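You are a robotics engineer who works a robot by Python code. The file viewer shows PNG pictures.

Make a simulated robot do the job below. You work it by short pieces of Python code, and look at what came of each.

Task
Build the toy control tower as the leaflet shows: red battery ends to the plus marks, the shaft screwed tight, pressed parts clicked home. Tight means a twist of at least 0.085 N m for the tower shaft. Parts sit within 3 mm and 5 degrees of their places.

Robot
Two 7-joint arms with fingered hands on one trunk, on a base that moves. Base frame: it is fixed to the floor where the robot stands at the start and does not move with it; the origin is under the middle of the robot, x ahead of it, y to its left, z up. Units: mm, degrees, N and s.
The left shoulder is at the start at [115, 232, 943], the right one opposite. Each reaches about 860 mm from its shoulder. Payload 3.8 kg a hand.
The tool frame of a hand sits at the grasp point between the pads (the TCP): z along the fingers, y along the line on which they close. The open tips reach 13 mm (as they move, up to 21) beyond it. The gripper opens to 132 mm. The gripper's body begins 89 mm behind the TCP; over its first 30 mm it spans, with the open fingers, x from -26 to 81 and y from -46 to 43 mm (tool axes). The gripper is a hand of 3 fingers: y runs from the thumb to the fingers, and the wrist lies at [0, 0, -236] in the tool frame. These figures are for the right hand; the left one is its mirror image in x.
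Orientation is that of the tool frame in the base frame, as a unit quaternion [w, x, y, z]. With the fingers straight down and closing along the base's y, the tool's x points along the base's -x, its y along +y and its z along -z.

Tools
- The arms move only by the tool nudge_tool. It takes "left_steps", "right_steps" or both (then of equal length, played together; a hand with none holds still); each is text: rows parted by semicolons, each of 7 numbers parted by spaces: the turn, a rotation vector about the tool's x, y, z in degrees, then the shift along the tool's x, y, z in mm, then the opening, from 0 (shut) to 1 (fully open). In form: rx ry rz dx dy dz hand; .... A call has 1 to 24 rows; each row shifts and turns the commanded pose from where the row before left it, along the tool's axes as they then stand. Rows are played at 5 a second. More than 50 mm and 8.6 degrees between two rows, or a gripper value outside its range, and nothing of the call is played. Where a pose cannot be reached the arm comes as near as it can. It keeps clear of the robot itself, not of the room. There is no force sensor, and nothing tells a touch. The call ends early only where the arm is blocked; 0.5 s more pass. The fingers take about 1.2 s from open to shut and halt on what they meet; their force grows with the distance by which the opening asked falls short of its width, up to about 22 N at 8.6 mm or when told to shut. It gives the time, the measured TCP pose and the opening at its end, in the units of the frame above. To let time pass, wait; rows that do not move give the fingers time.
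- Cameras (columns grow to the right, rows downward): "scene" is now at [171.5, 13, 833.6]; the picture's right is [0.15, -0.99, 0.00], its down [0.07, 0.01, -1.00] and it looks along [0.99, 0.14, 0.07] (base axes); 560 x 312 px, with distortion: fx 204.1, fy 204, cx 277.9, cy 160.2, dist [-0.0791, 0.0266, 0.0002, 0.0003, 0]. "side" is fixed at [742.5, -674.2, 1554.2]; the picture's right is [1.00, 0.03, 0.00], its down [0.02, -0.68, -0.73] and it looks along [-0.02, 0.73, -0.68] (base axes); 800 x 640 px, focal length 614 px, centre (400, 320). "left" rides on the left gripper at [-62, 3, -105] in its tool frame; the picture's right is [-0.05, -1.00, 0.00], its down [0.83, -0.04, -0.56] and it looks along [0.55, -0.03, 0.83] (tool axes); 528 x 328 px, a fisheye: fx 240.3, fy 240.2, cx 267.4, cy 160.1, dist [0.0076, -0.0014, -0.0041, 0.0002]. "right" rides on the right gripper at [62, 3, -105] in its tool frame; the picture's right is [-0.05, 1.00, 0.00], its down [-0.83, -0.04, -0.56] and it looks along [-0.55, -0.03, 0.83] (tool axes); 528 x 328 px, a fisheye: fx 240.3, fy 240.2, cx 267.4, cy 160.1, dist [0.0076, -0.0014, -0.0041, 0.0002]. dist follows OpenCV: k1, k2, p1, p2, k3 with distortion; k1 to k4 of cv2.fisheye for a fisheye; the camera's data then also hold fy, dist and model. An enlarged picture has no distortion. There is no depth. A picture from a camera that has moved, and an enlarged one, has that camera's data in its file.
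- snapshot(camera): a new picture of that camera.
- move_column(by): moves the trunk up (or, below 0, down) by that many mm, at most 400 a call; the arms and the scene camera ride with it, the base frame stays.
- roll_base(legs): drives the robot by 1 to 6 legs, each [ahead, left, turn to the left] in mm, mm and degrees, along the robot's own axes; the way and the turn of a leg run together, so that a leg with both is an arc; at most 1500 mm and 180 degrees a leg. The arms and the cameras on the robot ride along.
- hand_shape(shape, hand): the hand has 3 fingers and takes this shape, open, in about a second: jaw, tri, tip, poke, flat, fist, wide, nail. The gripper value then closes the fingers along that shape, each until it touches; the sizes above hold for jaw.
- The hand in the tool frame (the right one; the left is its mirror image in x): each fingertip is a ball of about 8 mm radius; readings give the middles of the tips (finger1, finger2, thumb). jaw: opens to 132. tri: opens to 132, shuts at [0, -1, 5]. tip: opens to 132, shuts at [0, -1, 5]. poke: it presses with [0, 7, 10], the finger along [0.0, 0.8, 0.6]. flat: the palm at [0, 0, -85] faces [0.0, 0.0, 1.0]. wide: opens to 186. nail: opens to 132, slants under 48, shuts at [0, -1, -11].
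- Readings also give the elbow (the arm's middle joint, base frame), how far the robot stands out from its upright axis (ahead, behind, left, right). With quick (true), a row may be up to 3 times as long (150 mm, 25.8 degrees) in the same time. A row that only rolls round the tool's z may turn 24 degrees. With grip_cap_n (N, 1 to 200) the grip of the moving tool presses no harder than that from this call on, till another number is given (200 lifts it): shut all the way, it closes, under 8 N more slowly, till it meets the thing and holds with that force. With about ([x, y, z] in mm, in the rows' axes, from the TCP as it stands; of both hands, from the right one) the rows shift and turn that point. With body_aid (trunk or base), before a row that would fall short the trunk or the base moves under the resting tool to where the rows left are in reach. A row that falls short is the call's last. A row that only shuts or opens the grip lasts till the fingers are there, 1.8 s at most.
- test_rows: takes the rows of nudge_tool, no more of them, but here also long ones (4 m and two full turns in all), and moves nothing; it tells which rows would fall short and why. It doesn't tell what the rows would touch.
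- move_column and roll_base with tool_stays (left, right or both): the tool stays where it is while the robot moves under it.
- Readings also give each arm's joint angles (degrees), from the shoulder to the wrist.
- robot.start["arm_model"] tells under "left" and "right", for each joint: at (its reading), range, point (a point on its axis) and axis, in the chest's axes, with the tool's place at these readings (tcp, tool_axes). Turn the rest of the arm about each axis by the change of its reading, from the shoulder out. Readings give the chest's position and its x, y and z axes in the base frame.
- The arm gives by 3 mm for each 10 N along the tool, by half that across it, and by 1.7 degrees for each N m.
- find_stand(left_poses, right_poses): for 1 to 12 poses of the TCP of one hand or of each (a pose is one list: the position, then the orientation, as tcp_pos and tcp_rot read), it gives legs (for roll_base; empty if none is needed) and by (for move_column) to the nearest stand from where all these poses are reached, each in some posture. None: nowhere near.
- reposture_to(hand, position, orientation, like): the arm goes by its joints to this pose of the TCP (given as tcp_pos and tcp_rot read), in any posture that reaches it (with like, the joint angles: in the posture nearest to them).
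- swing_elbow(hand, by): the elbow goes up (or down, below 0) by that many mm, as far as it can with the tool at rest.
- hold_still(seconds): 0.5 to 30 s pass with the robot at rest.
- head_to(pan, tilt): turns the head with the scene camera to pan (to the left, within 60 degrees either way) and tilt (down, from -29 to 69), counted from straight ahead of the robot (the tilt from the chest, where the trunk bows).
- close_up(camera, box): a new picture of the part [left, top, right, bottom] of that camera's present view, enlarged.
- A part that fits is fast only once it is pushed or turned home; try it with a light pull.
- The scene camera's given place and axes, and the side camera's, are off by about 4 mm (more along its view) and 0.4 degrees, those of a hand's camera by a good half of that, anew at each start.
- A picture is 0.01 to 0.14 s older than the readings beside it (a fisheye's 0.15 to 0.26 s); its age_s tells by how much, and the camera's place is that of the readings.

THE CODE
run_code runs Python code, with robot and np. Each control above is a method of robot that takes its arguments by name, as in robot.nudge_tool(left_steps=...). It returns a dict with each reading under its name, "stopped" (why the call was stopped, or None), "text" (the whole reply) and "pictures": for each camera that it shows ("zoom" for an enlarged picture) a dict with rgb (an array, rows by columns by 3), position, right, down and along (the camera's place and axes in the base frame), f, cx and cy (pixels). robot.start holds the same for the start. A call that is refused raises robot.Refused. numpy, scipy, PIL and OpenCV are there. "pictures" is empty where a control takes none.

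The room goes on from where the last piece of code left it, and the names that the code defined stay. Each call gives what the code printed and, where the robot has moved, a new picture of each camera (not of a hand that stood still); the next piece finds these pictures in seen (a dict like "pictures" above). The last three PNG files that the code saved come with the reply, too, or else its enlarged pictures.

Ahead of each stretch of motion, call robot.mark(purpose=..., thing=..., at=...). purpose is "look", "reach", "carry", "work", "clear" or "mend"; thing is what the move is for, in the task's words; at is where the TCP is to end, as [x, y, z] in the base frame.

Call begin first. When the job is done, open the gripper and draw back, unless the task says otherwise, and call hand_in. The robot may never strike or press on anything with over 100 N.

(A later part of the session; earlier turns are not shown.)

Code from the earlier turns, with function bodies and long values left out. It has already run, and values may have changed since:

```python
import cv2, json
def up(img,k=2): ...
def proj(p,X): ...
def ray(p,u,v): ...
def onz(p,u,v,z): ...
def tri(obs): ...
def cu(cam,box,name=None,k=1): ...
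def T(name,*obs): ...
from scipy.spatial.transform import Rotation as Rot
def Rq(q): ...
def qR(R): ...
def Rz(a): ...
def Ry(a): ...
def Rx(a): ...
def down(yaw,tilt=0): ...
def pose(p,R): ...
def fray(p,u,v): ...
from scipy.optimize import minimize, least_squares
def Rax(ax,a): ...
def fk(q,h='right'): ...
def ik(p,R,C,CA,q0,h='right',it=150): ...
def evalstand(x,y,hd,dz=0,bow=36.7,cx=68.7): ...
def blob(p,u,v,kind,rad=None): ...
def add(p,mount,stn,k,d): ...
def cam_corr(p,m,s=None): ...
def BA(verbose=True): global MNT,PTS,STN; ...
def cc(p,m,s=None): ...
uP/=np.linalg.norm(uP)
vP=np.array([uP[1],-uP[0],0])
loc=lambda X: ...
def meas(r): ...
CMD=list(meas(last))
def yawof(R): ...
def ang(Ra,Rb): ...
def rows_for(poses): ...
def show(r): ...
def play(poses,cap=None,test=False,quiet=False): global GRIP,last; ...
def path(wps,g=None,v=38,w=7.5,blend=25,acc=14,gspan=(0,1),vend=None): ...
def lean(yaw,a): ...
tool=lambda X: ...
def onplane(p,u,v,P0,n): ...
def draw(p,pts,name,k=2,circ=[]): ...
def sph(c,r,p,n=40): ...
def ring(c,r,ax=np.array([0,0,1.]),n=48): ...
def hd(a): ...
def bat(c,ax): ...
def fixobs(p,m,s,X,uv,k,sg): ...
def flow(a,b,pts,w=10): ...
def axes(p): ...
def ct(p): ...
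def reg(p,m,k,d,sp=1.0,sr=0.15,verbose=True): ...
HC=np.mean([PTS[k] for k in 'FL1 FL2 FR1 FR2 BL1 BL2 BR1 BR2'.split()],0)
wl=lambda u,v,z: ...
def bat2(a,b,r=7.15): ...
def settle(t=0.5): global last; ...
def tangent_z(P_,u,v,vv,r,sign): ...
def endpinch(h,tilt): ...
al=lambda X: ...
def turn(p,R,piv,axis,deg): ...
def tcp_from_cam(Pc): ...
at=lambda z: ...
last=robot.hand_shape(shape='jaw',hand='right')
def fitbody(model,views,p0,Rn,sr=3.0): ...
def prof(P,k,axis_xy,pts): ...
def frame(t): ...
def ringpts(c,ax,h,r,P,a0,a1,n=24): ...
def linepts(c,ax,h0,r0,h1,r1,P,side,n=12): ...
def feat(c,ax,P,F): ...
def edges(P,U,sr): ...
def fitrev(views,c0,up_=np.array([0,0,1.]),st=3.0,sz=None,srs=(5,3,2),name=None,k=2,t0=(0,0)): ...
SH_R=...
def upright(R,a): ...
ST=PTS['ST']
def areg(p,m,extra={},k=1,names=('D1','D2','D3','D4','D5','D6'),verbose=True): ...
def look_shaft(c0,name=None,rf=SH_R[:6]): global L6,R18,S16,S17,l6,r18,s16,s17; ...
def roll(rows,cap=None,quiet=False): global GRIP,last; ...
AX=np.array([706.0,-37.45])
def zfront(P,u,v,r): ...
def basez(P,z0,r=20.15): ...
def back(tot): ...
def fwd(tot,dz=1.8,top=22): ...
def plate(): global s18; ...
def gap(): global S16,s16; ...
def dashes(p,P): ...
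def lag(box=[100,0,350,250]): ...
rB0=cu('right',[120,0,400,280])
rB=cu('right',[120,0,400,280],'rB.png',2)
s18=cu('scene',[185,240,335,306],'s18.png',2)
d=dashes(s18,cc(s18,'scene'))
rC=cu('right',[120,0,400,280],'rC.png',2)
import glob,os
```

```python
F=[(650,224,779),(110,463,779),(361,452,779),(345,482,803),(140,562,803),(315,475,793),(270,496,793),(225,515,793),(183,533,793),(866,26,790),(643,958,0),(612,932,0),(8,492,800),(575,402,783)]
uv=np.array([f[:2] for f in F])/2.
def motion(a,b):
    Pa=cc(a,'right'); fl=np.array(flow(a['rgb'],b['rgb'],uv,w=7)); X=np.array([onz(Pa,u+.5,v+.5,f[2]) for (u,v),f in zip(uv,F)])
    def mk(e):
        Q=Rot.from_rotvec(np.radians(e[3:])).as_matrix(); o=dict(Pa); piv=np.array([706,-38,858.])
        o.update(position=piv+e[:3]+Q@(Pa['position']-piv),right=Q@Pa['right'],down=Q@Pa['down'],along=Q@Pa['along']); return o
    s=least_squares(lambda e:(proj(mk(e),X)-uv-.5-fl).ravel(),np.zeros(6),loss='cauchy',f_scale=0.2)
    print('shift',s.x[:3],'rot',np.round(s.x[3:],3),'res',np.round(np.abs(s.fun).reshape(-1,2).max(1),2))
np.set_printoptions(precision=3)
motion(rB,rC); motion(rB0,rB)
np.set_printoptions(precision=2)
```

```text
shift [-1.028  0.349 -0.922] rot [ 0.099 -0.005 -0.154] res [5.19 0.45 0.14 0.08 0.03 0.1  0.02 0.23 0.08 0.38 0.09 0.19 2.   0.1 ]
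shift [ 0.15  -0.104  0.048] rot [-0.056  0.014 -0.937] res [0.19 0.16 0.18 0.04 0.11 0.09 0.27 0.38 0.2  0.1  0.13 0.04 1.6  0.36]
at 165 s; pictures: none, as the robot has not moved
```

View /workdir/runs/start0/leaf.png

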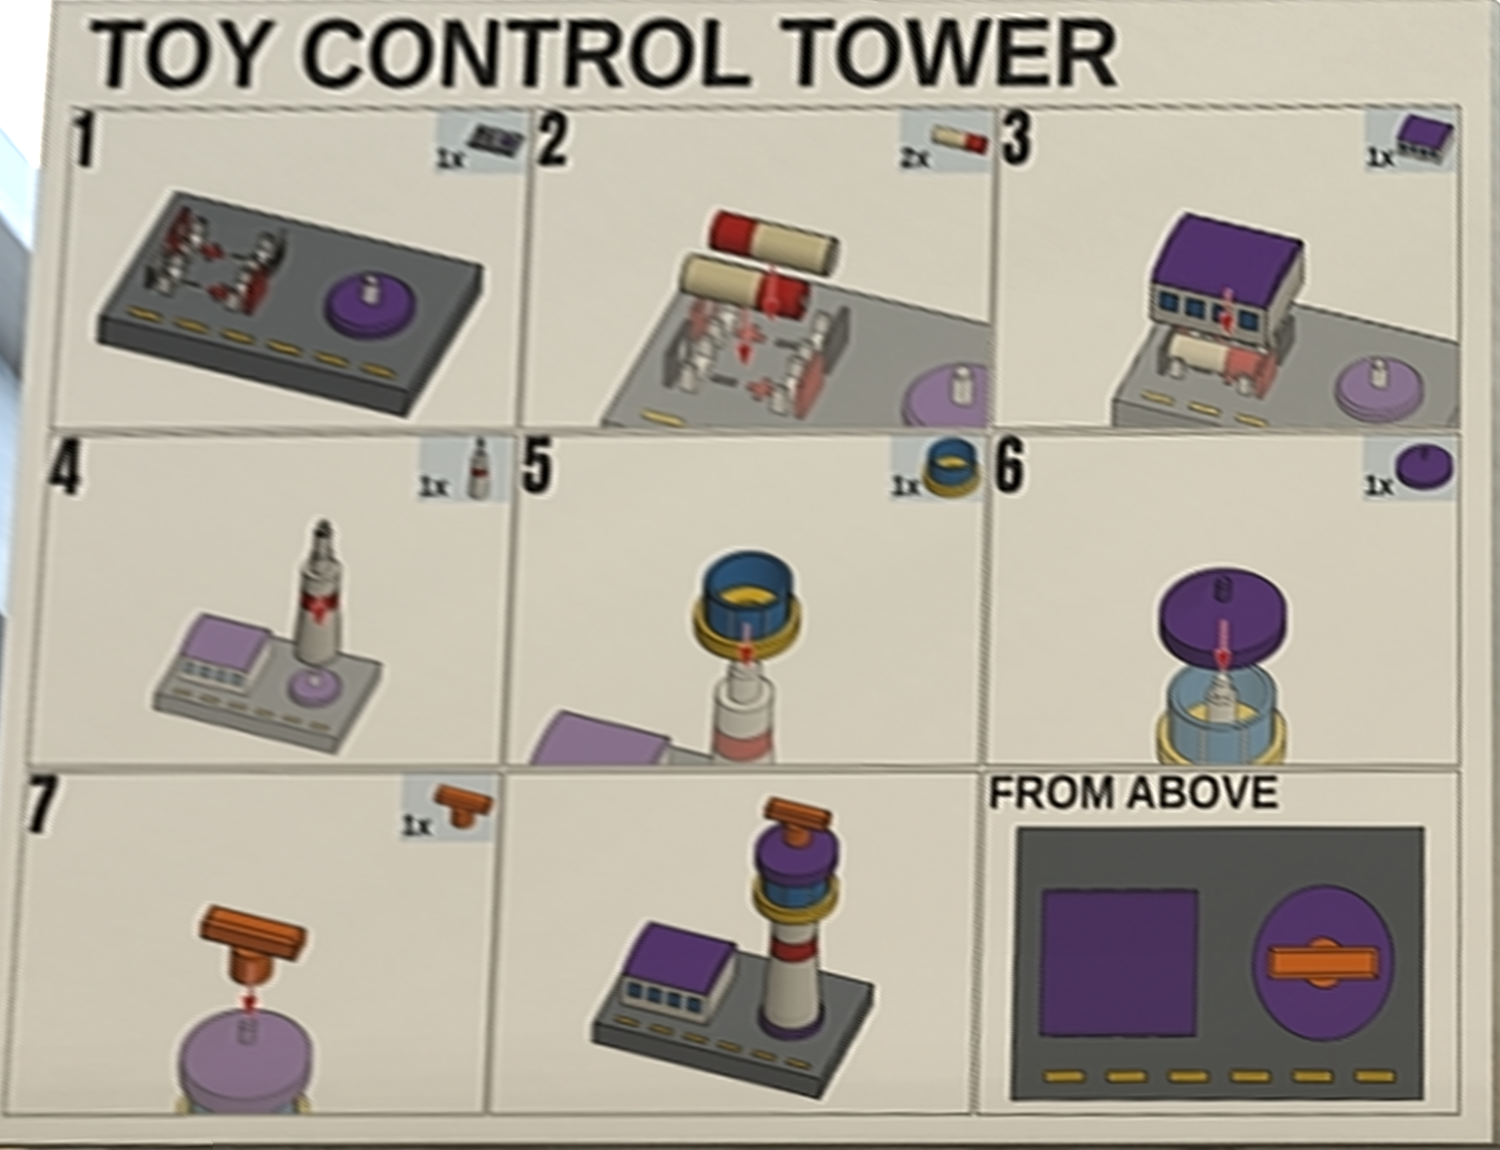

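```python
r19=cu('right',[154,20,374,240])
cT,aT=fitrev([(ct(r19),SH_R)],np.array([-3,0.5,73.5]),np.array([0,0,-1.]),st=1,sz=0.5,srs=(10,5,2),name='f')
print('axis at tips',cT+aT*69)
pm,Rm=meas(last); print('by readings',Rm.T@(np.array([706.0,-37.45,785.15])-1.8*vP+0.5*uP-pm))
```

```text
c [-3.8   0.72 74.84] axis [  0.15   0.14 -57.3 ] res [0.0, 1.3, -0.4, 0.3, 0.2, -0.3, -1.3, 0.4]
axis at tips [-3.62  0.89  5.84]
by readings [-3.25 -0.3  72.73]
at 165 s; pictures: f0.png
```

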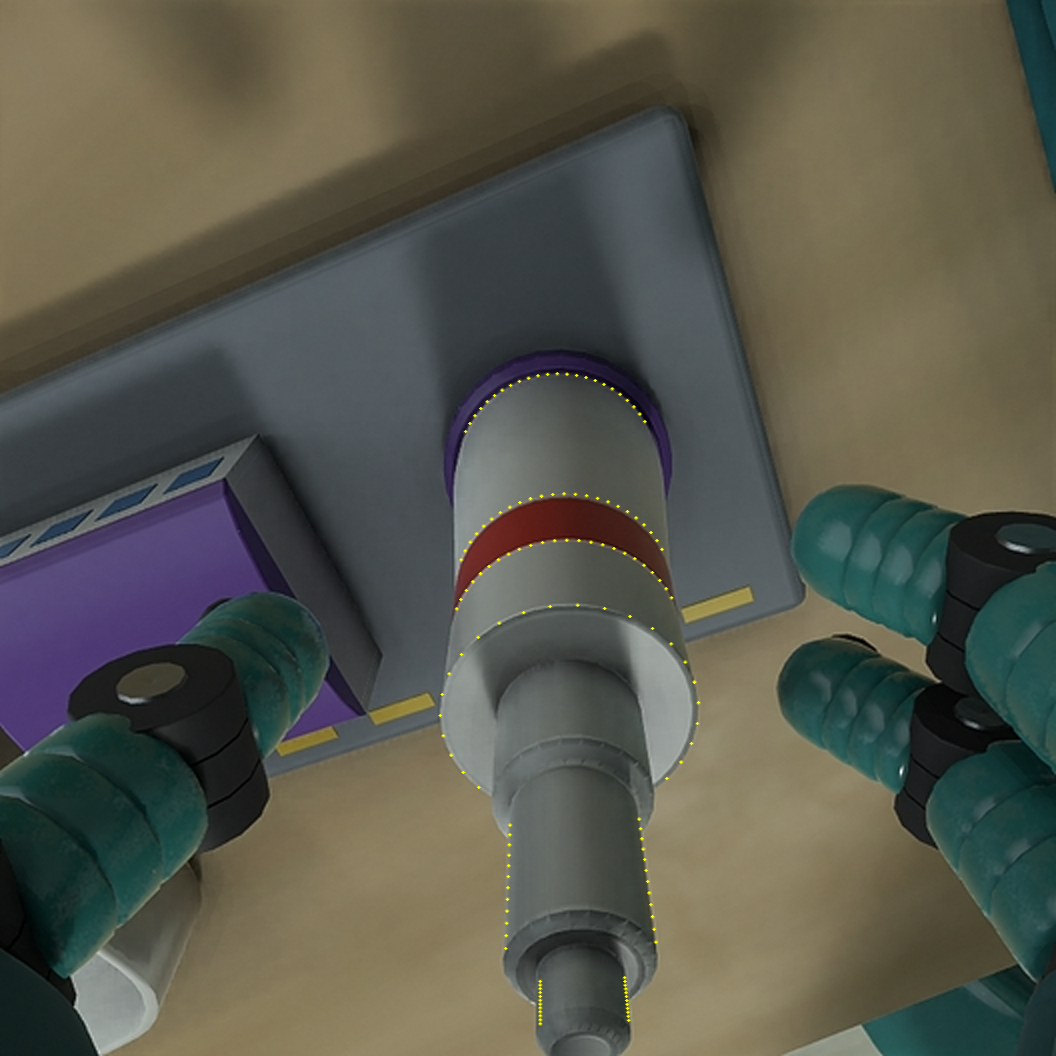

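```python
robot.mark(purpose='work',thing='tower shaft',at=[704,-35,857])
p,R=CMD[0].copy(),CMD[1]
q=p+R@np.array([-2.8,-0.3,-1.5])
play([(q,R,0.36),(q,R,0.05)],cap=22); settle()
BX=[120,0,400,280]
rA=cu('right',BX); yA=yawof(CMD[1]); PA=cc(rA,'right')
def pl():
    s=cu('scene',[185,240,335,306]); d=dashes(s,cc(s,'scene')); X=np.array(list(d.values())); Y=np.array([PTS[k] for k in d])
    a=np.polyfit((Y-ST)@uP,(X-Y)@vP,1); print('plate turn %.2f'%-np.degrees(a[0]),'dv at tower %.2f'%a[1],'du %.2f'%((X-Y)@uP).mean()); return -np.degrees(a[0]),a[1],((X-Y)@uP).mean()
pl()
roll([(2,1.5,0.05),(5,0,0.05),(5,0,0.05)]); settle()
rB=cu('right',BX,'rB.png',2); pl(); gap()
```

```text
t 166.2 stop None | tcp [705.3 -35.5 859.3] yaw 138.8 | err [ 1.15 -1.39  0.45] rot [-0.29, -0.13, -0.22] | gap 24.4 [[11.5, 20.9, 5.2], [-12.6, 20.0, 5.6], [0.0, -19.6, 3.5]] | q [106.6, 86.9, -64.2, 133.5, -78.6, 89.3, 48.6]
t 166.7 stop None | tcp [705.2 -35.5 859.4] yaw 138.8 | err [ 1.05 -1.39  0.55] rot [-0.29, -0.13, -0.22] | gap 24.0 [[11.9, 19.1, 5.2], [-12.6, 20.0, 5.6], [-0.2, -20.3, 4.5]] | q [106.6, 86.9, -64.2, 133.5, -78.6, 89.3, 48.6]
plate turn -1.19 dv at tower -1.91 du 0.63
t 167.8 stop None | tcp [705.  -36.4 859.6] yaw 127.4 | err [ 0.71 -2.02  2.25] rot [-0.1, -0.21, 0.43] | gap 23.7 [[12.1, 17.7, 5.6], [-12.6, 20.0, 5.6], [0.8, -19.8, 2.3]] | q [106.4, 87.1, -64.1, 133.5, -78.6, 89.1, 59.7]
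t 168.3 stop None | tcp [705.1 -36.4 859.5] yaw 127.5 | err [ 0.81 -2.02  2.15] rot [-0.2, -0.15, 0.54] | gap 23.7 [[12.1, 17.7, 5.6], [-12.6, 20.0, 5.6], [0.8, -19.8, 2.3]] | q [106.5, 86.9, -64.1, 133.5, -78.6, 89.3, 59.7]
plate turn -2.03 dv at tower -2.96 du 1.61
base z 785.36
at 168 s; pictures: scene, right, side, rB.png, s16.png
```

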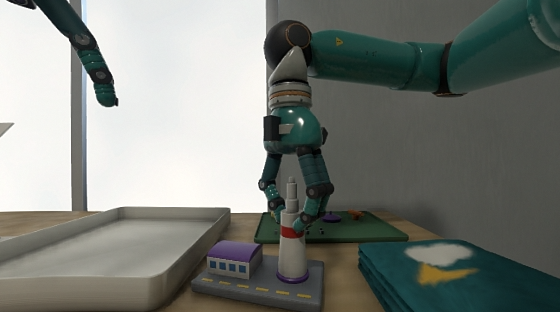

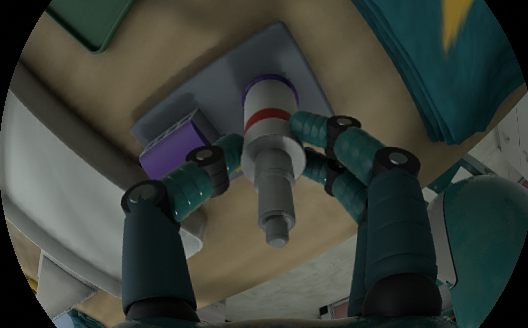

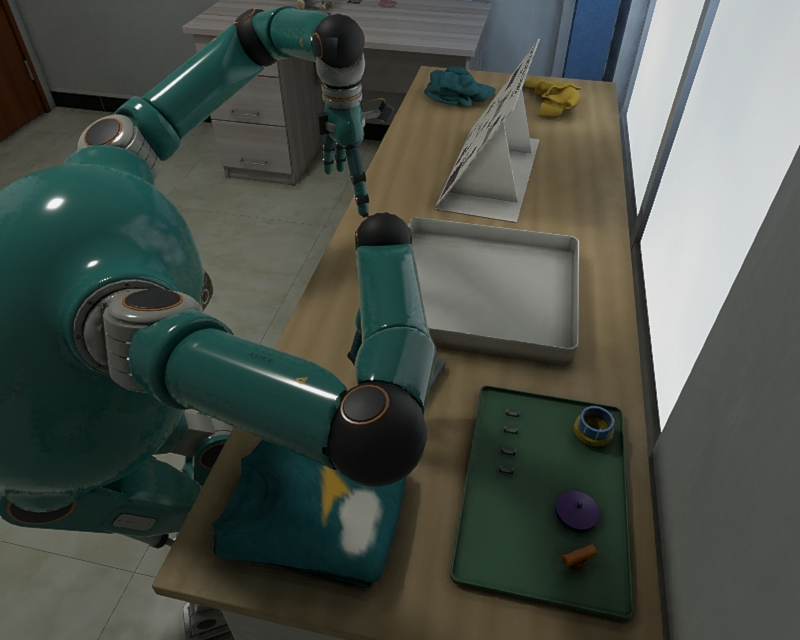

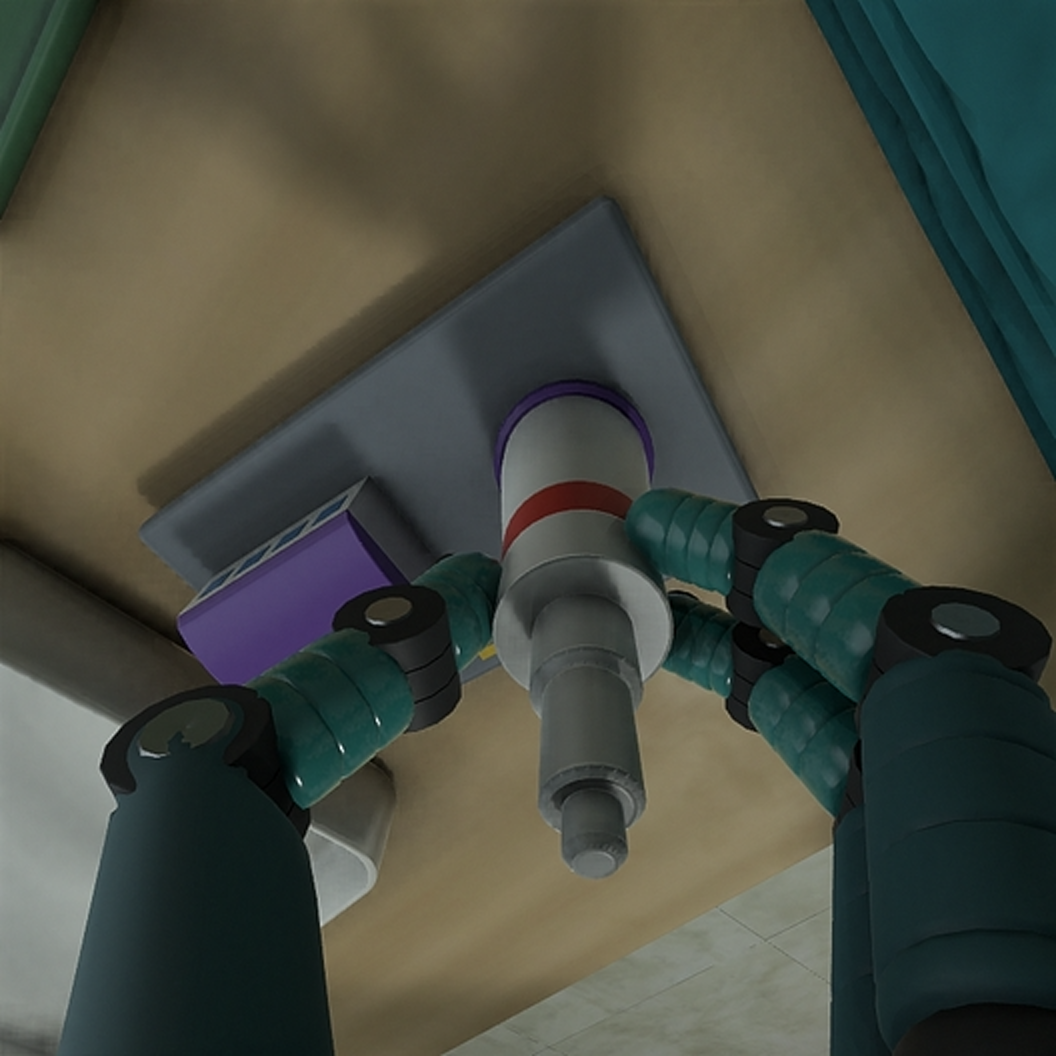

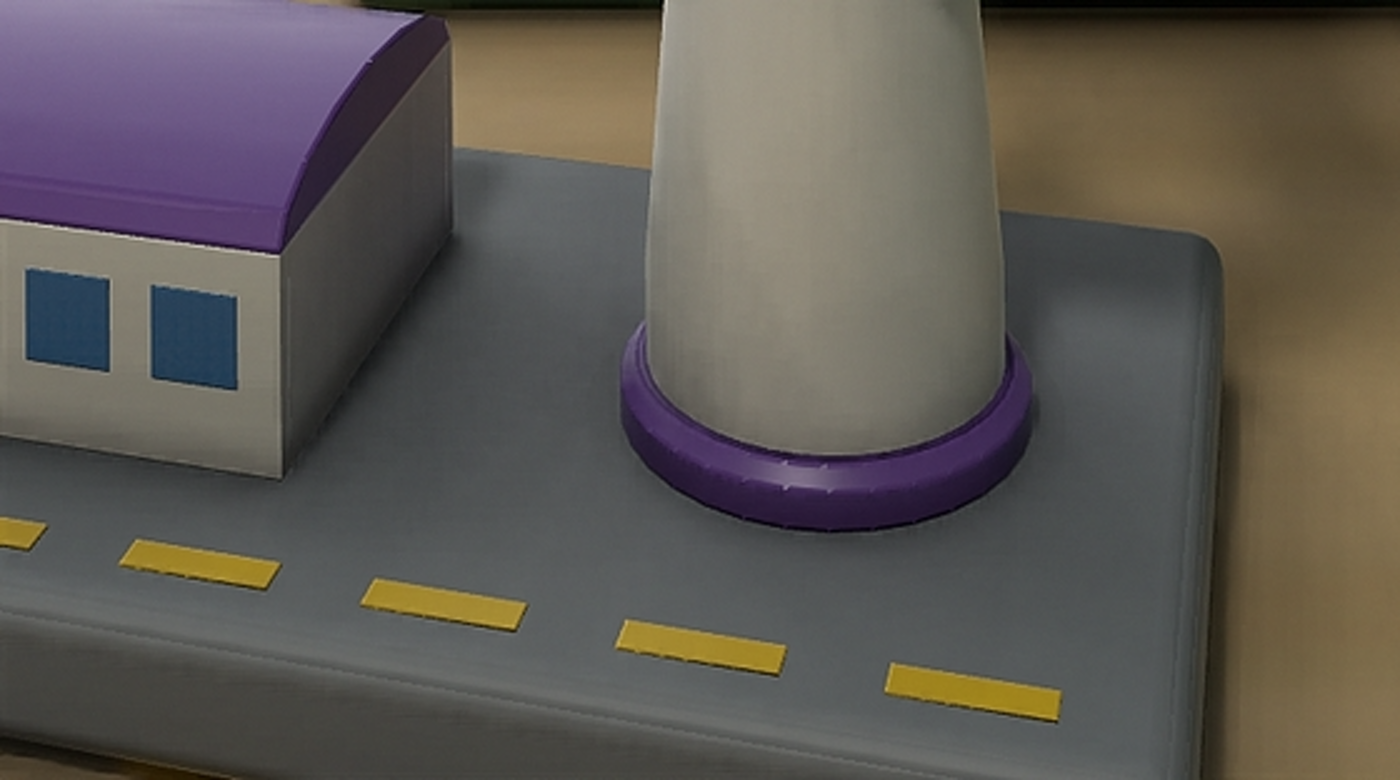

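```python
robot.mark(purpose='clear',thing='tower shaft',at=CMD[0].round(1).tolist())
roll([(0,0,0.56)]); settle()
rC=cu('right',BX,'rC.png',2)
F=[(606,200,779),(142,531,779),(368,480,779),(349,514,803),(180,618,803),(330,508,793),(293,535,793),(255,560,793),(220,582,793),(765,940,0),(722,910,0),(8,543,800),(575,390,783)]
uv=np.array([f[:2] for f in F])/2.
np.set_printoptions(precision=3); motion(rB,rC); np.set_printoptions(precision=2)
print(pl())
sd=cu('side',[520,380,653,487],'sd.png',1.5)
```

```text
t 169.7 stop None | tcp [704.6 -35.9 857. ] yaw 126.9 | err [ 0.31 -1.52 -0.35] rot [-0.05, -0.1, -0.08] | gap 73.1 [[11.4, 44.4, 4.9], [-11.3, 45.4, 4.7], [0.2, -46.5, 3.4]] | q [106.4, 86.9, -64.2, 133.5, -78.8, 89.0, 60.3]
t 170.2 stop None | tcp [704.7 -36.  857.1] yaw 126.9 | err [ 0.41 -1.62 -0.25] rot [-0.05, -0.1, -0.08] | gap 73.2 [[11.4, 44.4, 4.9], [-11.3, 45.4, 4.7], [0.2, -46.5, 3.4]] | q [106.4, 86.9, -64.2, 133.5, -78.8, 89.0, 60.3]
shift [ 0.547  0.615 -0.088] rot [ 0.093  0.278 -0.434] res [5.79 0.21 0.26 0.11 0.1  0.04 0.19 0.19 0.14 1.98 0.07 1.45 1.77]
plate turn -2.02 dv at tower -3.08 du 1.49
(np.float64(-2.0162444906938752), np.float64(-3.083540004736482), np.float64(1.485069238642472))
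at 170 s; pictures: scene, right, side, rC.png, sd.png
```

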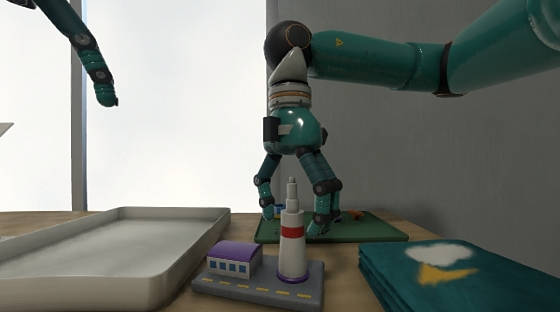

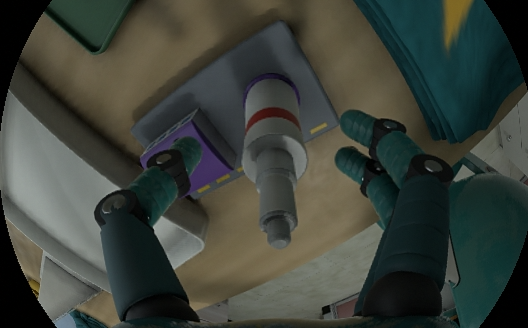

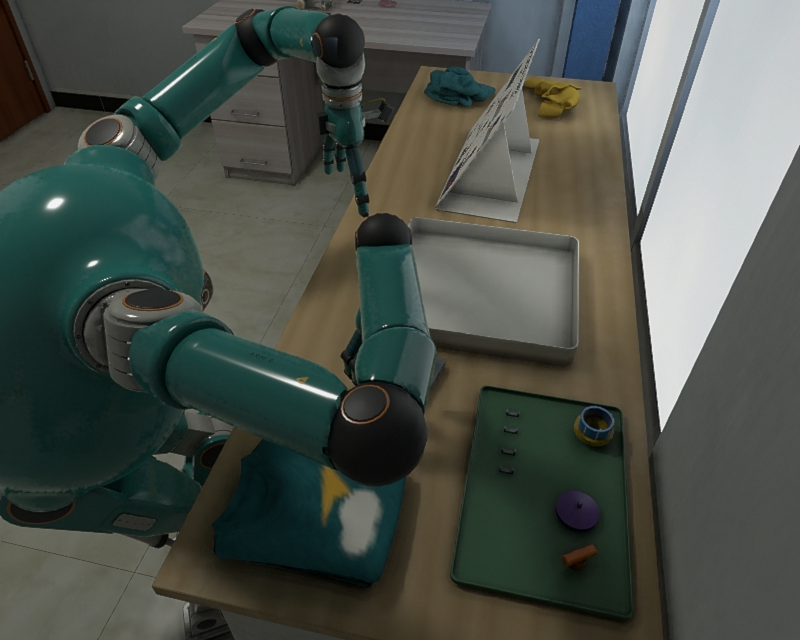

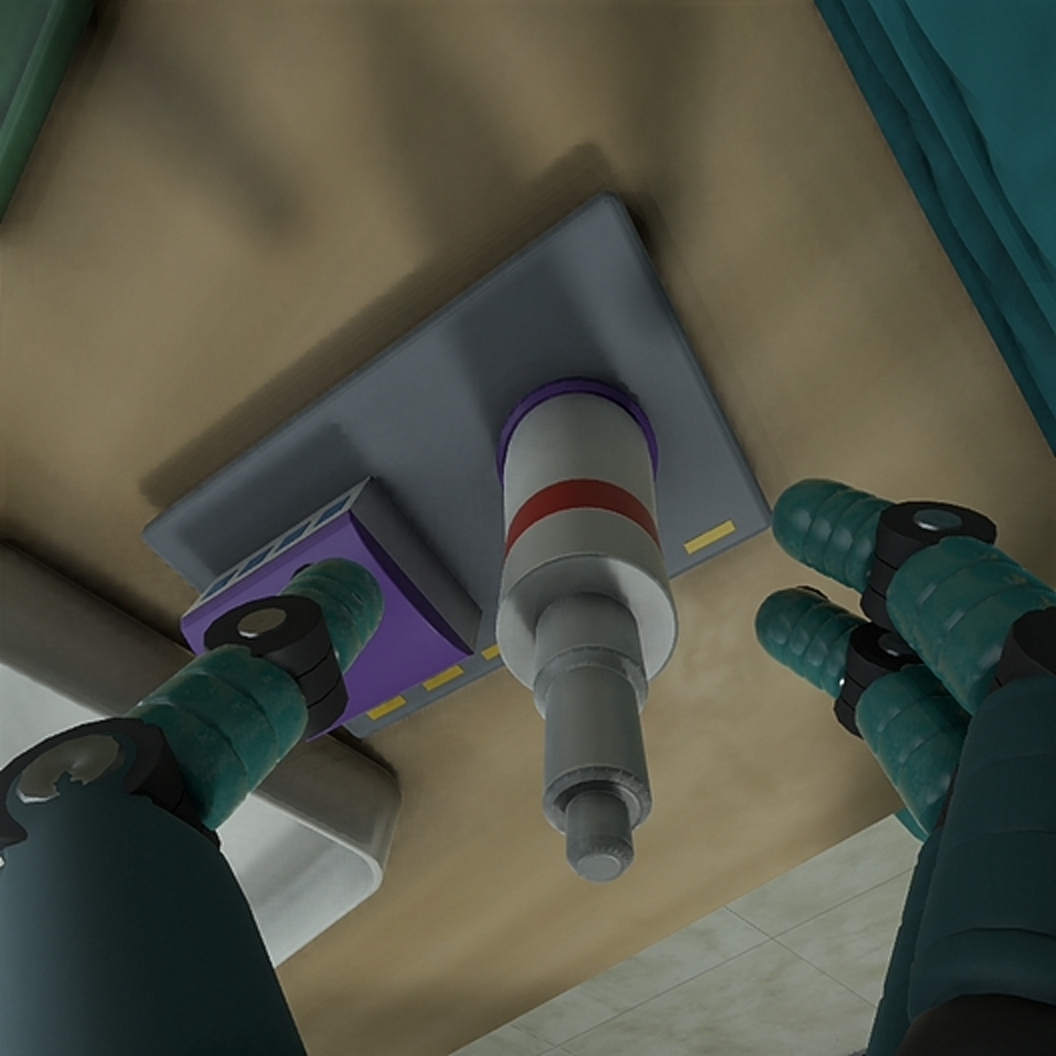

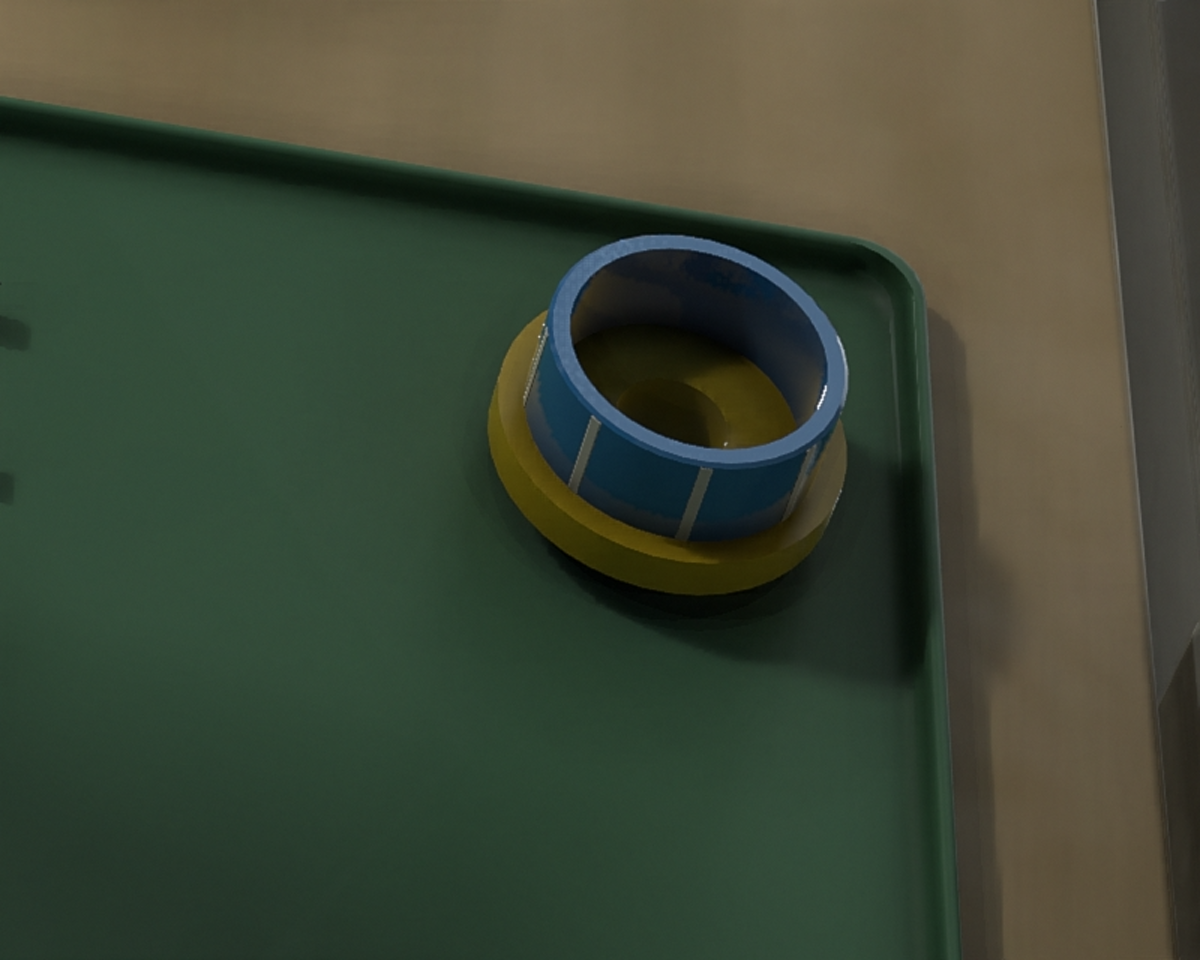

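```python
PTS0={k:v.copy() for k,v in PTS.items()}; uP0,vP0,HC0=uP.copy(),vP.copy(),HC.copy()
def update_plate():
    global uP,vP,HC,ST,AX,HEAD
    s=cu('scene',[185,240,335,306]); l=cu('left',[370,50,490,170]); obs=[]
    for p,m in ((s,'scene'),(l,'left')):
        d=dashes(p,cc(p,m)); print(m,{k:np.round(v-PTS[k],1)[:2].tolist() for k,v in sorted(d.items())})
        if m=='scene': obs=d
    X=np.array(list(obs.values())); Y=np.array([PTS0[k] for k in obs]); xm,ym=X.mean(0),Y.mean(0)
    a=np.degrees(np.arctan2(np.cross(Y-ym,X-xm)[:,2].sum(),((Y-ym)*(X-xm)).sum())); f=lambda P:np.r_[(xm+Rz(a)@(P-ym))[:2],P[2]]
    for k in ('D1','D2','D3','D4','D5','D6','ST'): PTS[k]=f(PTS0[k])
    uP=Rz(a)@uP0; vP=Rz(a)@vP0; HC=f(HC0); ST=PTS['ST']; AX=f(np.array([706,-37.45,0]))[:2]; HEAD=np.degrees(np.arctan2(uP[1],uP[0]))
    print('turn %.2f'%a,'axis',AX,'heading %.2f'%HEAD)
update_plate()
SD=cc(sd,'side')
print('table edge',onz(SD,1100/1.5,10/1.5,762),onz(SD,1165/1.5,900/1.5,762))
CABX=np.array([1030.3,-79.4])
for u,v in ((595,419),(707,468),(812,448)):
    X=onz(SD,u/1.5,v/1.5,802.3); d=X[:2]-CABX; print('mullion',np.linalg.norm(d).round(1),np.degrees(np.arctan2(d[1],d[0])).round(1))
full=robot.snapshot(camera='side')['pictures']['side']; Fs=cc(full,'side')
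print('wall foot',[onz(Fs,u,v,0).round(0) for u,v in ((665,640),)])
w=cu('side',[600,250,800,640],'w.png',1.3)
```

```text
scene {'D2': [0.4, 1.5], 'D3': [-0.5, 1.8], 'D4': [-1.2, 2.4], 'D5': [-2.2, 2.5], 'D6': [-3.0, 2.8]}
left {'D1': [1.6, 2.8], 'D4': [-1.2, 3.9]}
turn -2.03 axis [703.12 -36.21] heading 65.65
table edge [1138.78   36.38  762.  ] [1099.54 -159.51  762.  ]
mullion 25.4 -142.7
mullion 25.3 -97.7
mullion 25.3 -53.4
wall foot [array([1360., -103.,    0.])]
at 170 s; pictures: w.png
```

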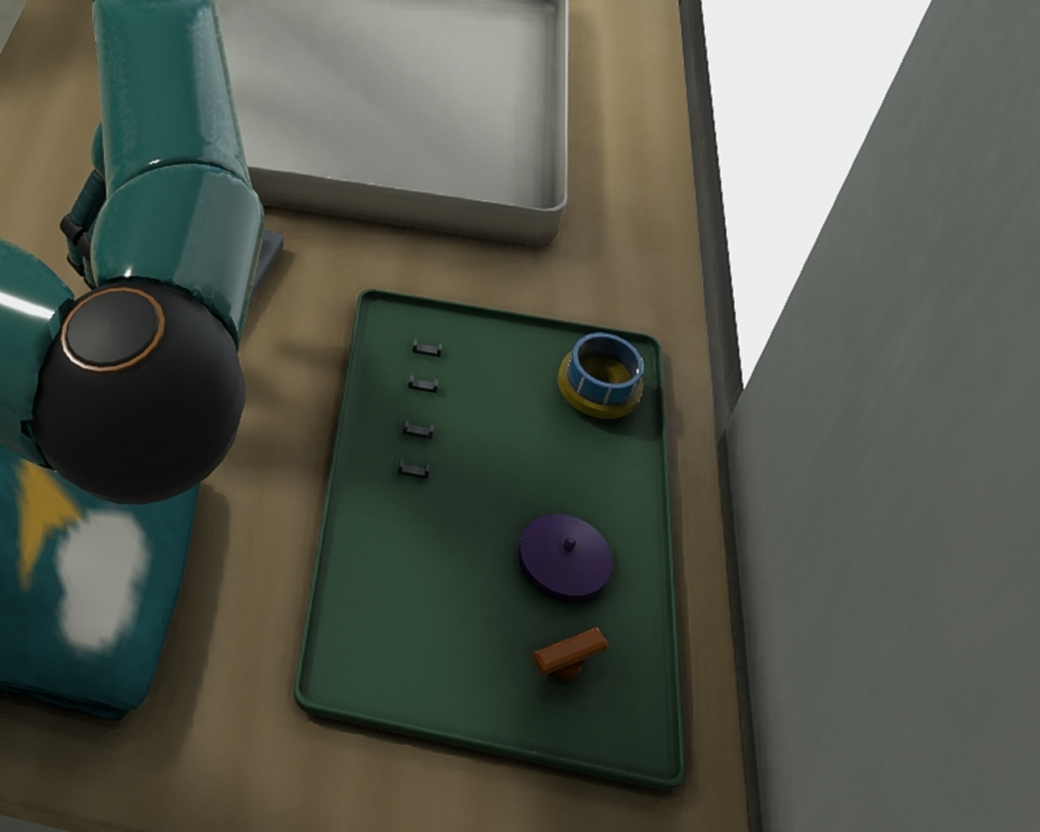

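```python
p,R=CMD[0].copy(),CMD[1]
Rc=down(25)
tg=np.r_[CABX,799.3]-Rc@np.array([0,0.8,0])
robot.mark(purpose='reach',thing='cab',at=tg.round(1).tolist())
ps=path([(p+[0,0,88],down(124)),(np.array([880,-60,930.]),down(72)),(np.r_[tg[:2],850],down(28)),(tg,Rc)],g=0.55,v=40,w=8.3,blend=22,acc=15,vend=10)
print(len(ps))
for a in ps: print(a[0],round(yawof(a[1]),1))
play(ps,test=True)
```

```text
18
[704.29 -34.38 867.79] 126.6
[704.29 -34.38 893.12] 125.8
[705.1  -34.5  930.07] 124.3
[722.39 -37.02 943.77] 118.6
[750.33 -41.09 941.33] 110.4
[778.28 -45.17 938.89] 102.1
[806.23 -49.24 936.44] 93.8
[834.18 -53.32 934.  ] 85.6
[862.13 -57.39 931.56] 77.3
[890.22 -61.36 924.24] 69.0
[918.52 -65.15 909.54] 60.7
[946.84 -68.93 894.5 ] 52.5
[975.16 -72.71 879.46] 44.2
[1003.47  -76.5   864.43] 35.9
[1025.78  -79.48  847.05] 29.1
[1030.64  -80.13  824.05] 26.5
[1030.64  -80.13  806.71] 25.4
[1030.64  -80.13  799.3 ] 25.0
every row is in reach
right fingertips at the last pose, as now bent (base frame): [[1001.0, -46.0, 796.0], [1023.0, -36.0, 796.0], [1050.0, -123.0, 797.0]]
at 170 s; pictures: scene, side
```

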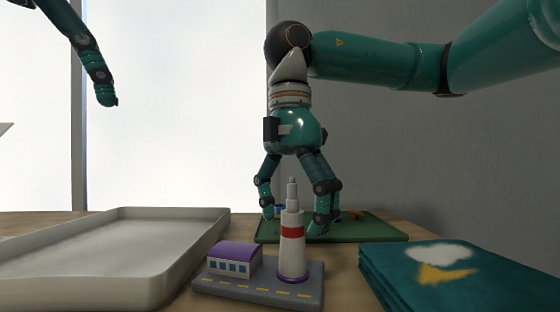

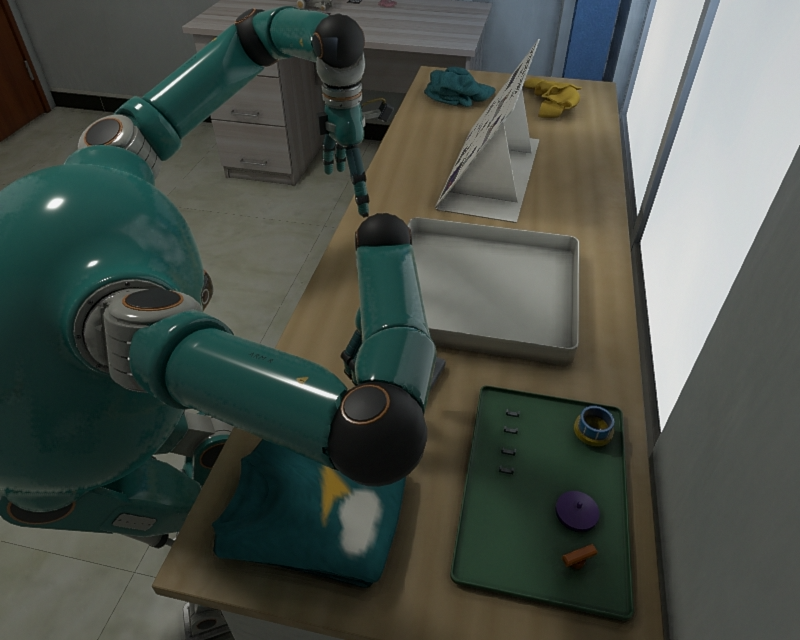

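```python
play(ps); settle()
r20=cu('right',[154,20,374,240],'r20.png',2)
sd=cu('side',[520,380,653,487],'sd.png',1.5)
sc=cu('scene',[232,180,337,239],'sc.png',2.5)
```

```text
t 174.1 stop None | tcp [1029.1  -82.   799.9] yaw 24.8 | err [-1.54 -1.87  0.6 ] rot [-0.42, -0.21, -0.18] | gap 73.1 [[11.4, 44.4, 4.9], [-11.3, 45.4, 4.7], [0.2, -46.5, 3.4]] | q [107.5, 62.6, -73.5, 45.7, -87.1, 88.3, 97.4]
t 174.6 stop None | tcp [1029.1  -81.8  800.2] yaw 25.0 | err [-1.54 -1.67  0.9 ] rot [-0.42, -0.21, -0.04] | gap 73.1 [[11.4, 44.4, 4.9], [-11.3, 45.4, 4.7], [0.2, -46.5, 3.4]] | q [107.5, 62.6, -73.4, 45.8, -87.1, 88.4, 97.3]
at 175 s; pictures: scene, right, side, r20.png, sd.png, sc.png
```

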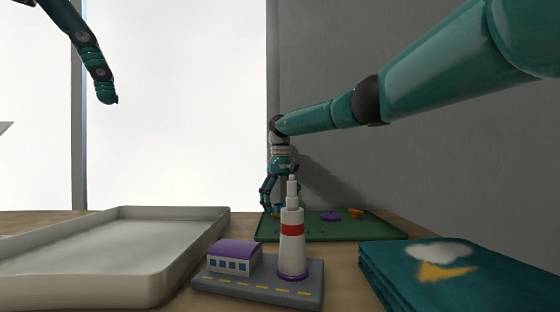

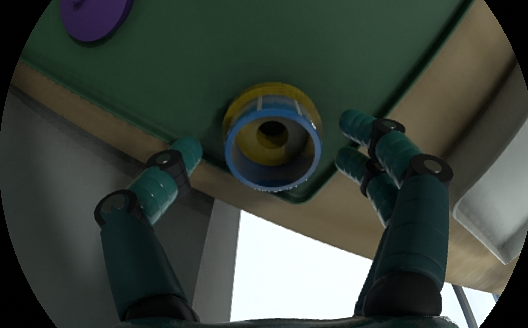

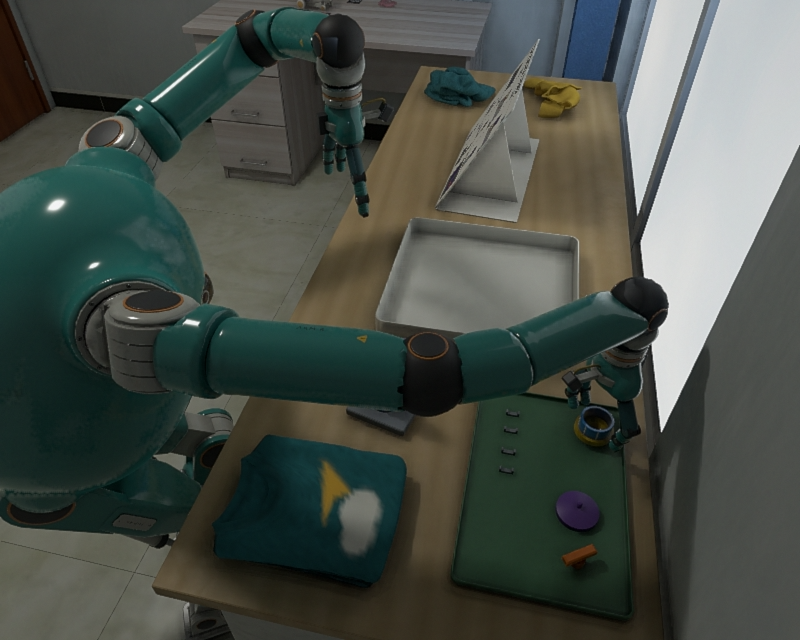

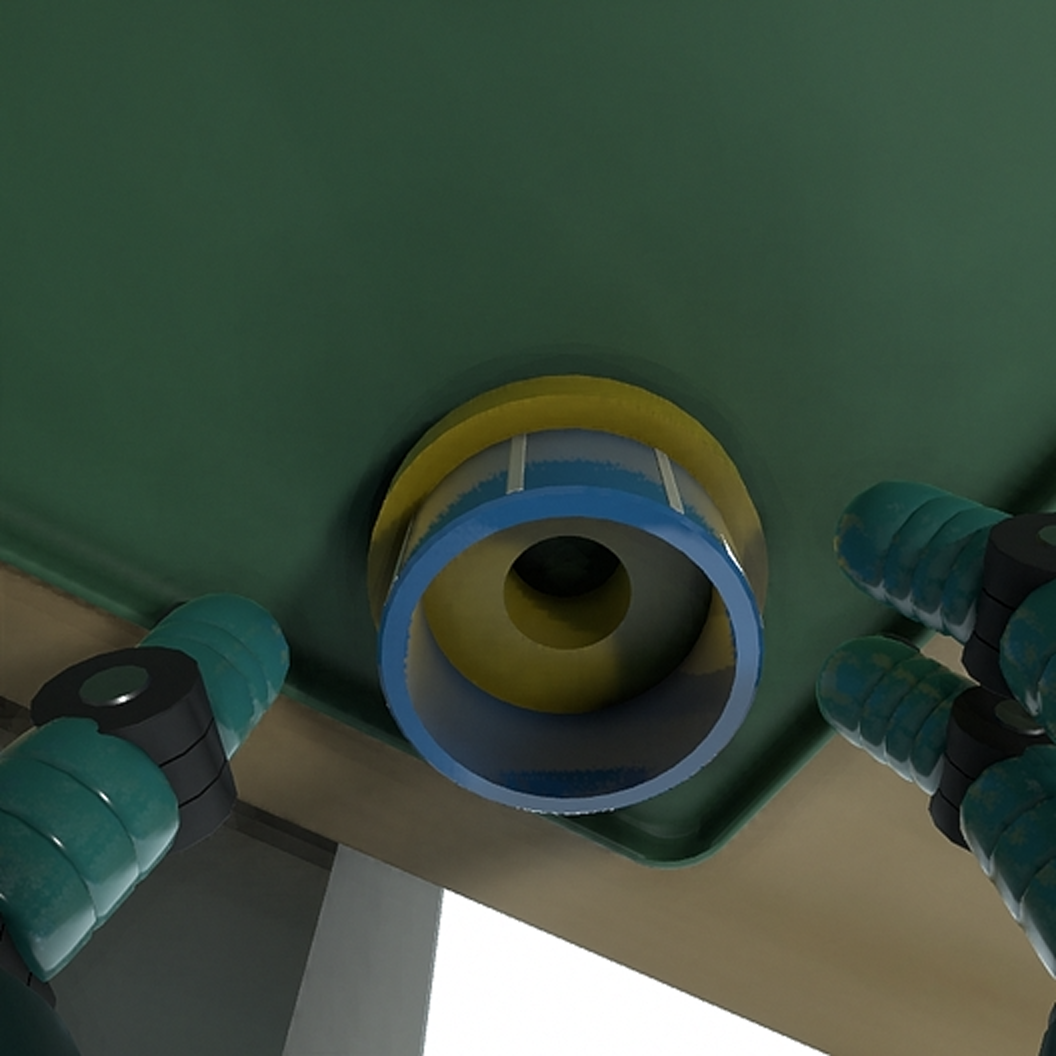

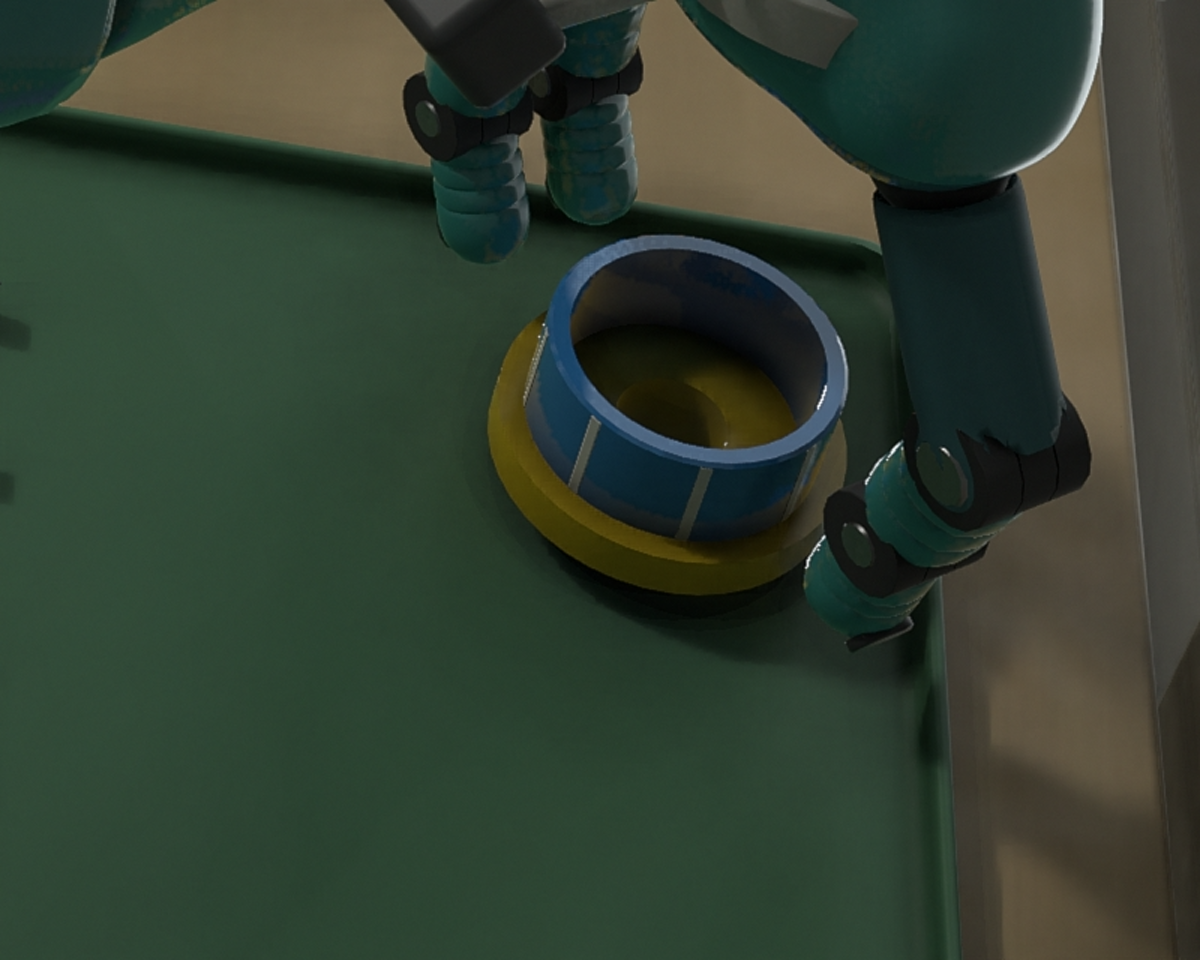

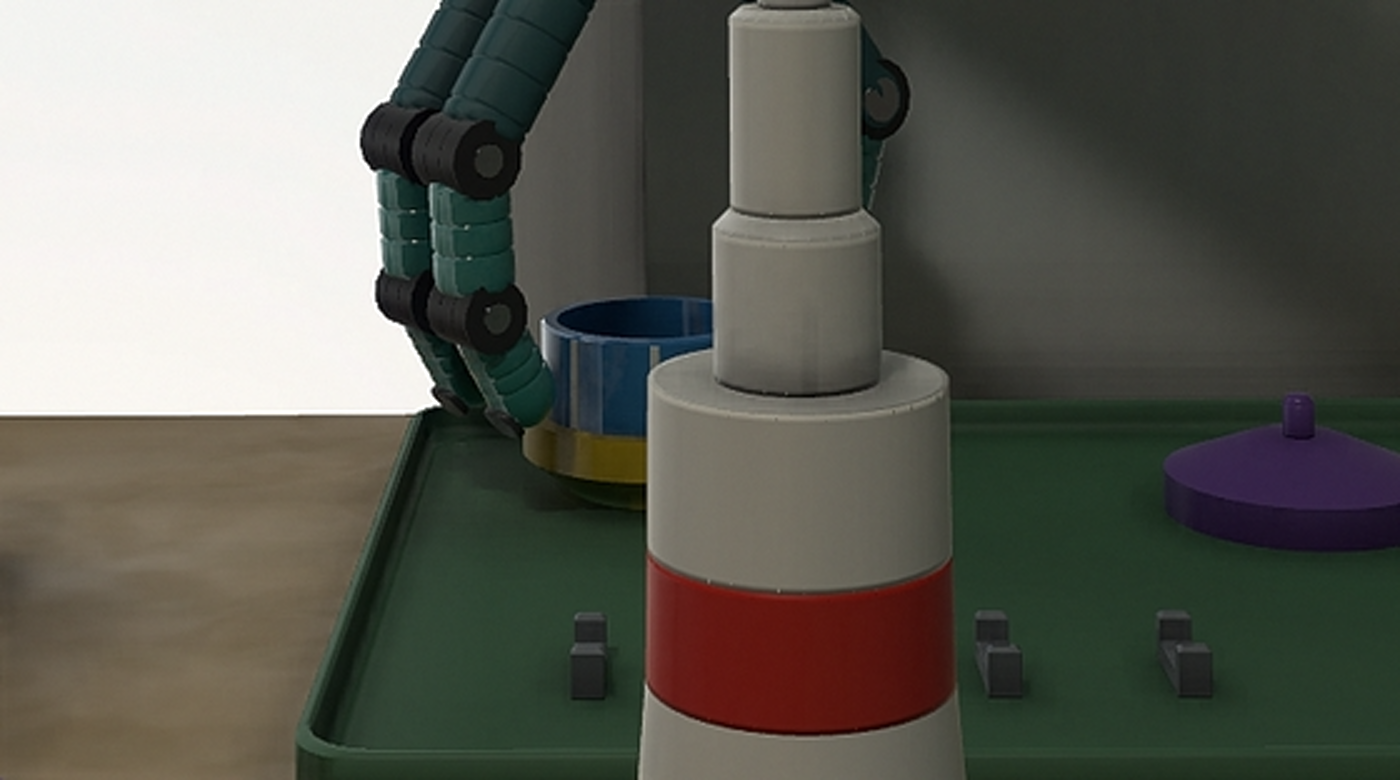

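```python
C20=ct(r20); pm,Rm=meas(last); c0=Rm.T@(np.r_[CABX,764.9]-pm); print(c0)
CAB_R=[('r',38.4,24.7,-180,180),('r',7.7,29.5,-50,50)]
cT,aT=fitrev([(C20,CAB_R)],c0,np.array([0,0,-1.]),st=0.2,sz=0.3,srs=(6,3,2),name='f')
def onh(P,c,a,h,u,v):
    d=ray(P,u,v); t=((c+a*h-P['position'])@a)/(d@a); return P['position']+t*d
for nm,h,pts in (('inner top',38.7,[(407,665),(735,665),(570,517),(570,800)]),('bore top',17.6,[(504,593),(631,593),(567,536),(567,649)]),('bore bottom',0,[(567,597)]),('floor edge',17.6,[(565,714)])):
    X=np.array([onh(C20,cT,aT,h,u/2,v/2) for u,v in pts]); print(nm,np.round(X[:,:2]-cT[:2],1).tolist())
```

```text
[-2.09  1.96 35.29]
c [-0.59  1.45 36.08] axis [ -0.45  -0.02 -57.3 ] res [0.2, 0.0]
inner top [[2.3, -21.1], [-0.3, 21.2], [21.6, 0.8], [-22.0, -1.1]]
bore top [[0.8, -9.4], [-0.3, 9.5], [9.5, 0.4], [-9.5, -0.5]]
bore bottom [[-9.9, -0.1]]
floor edge [[-21.8, -1.3]]
at 175 s; pictures: f0.png
```

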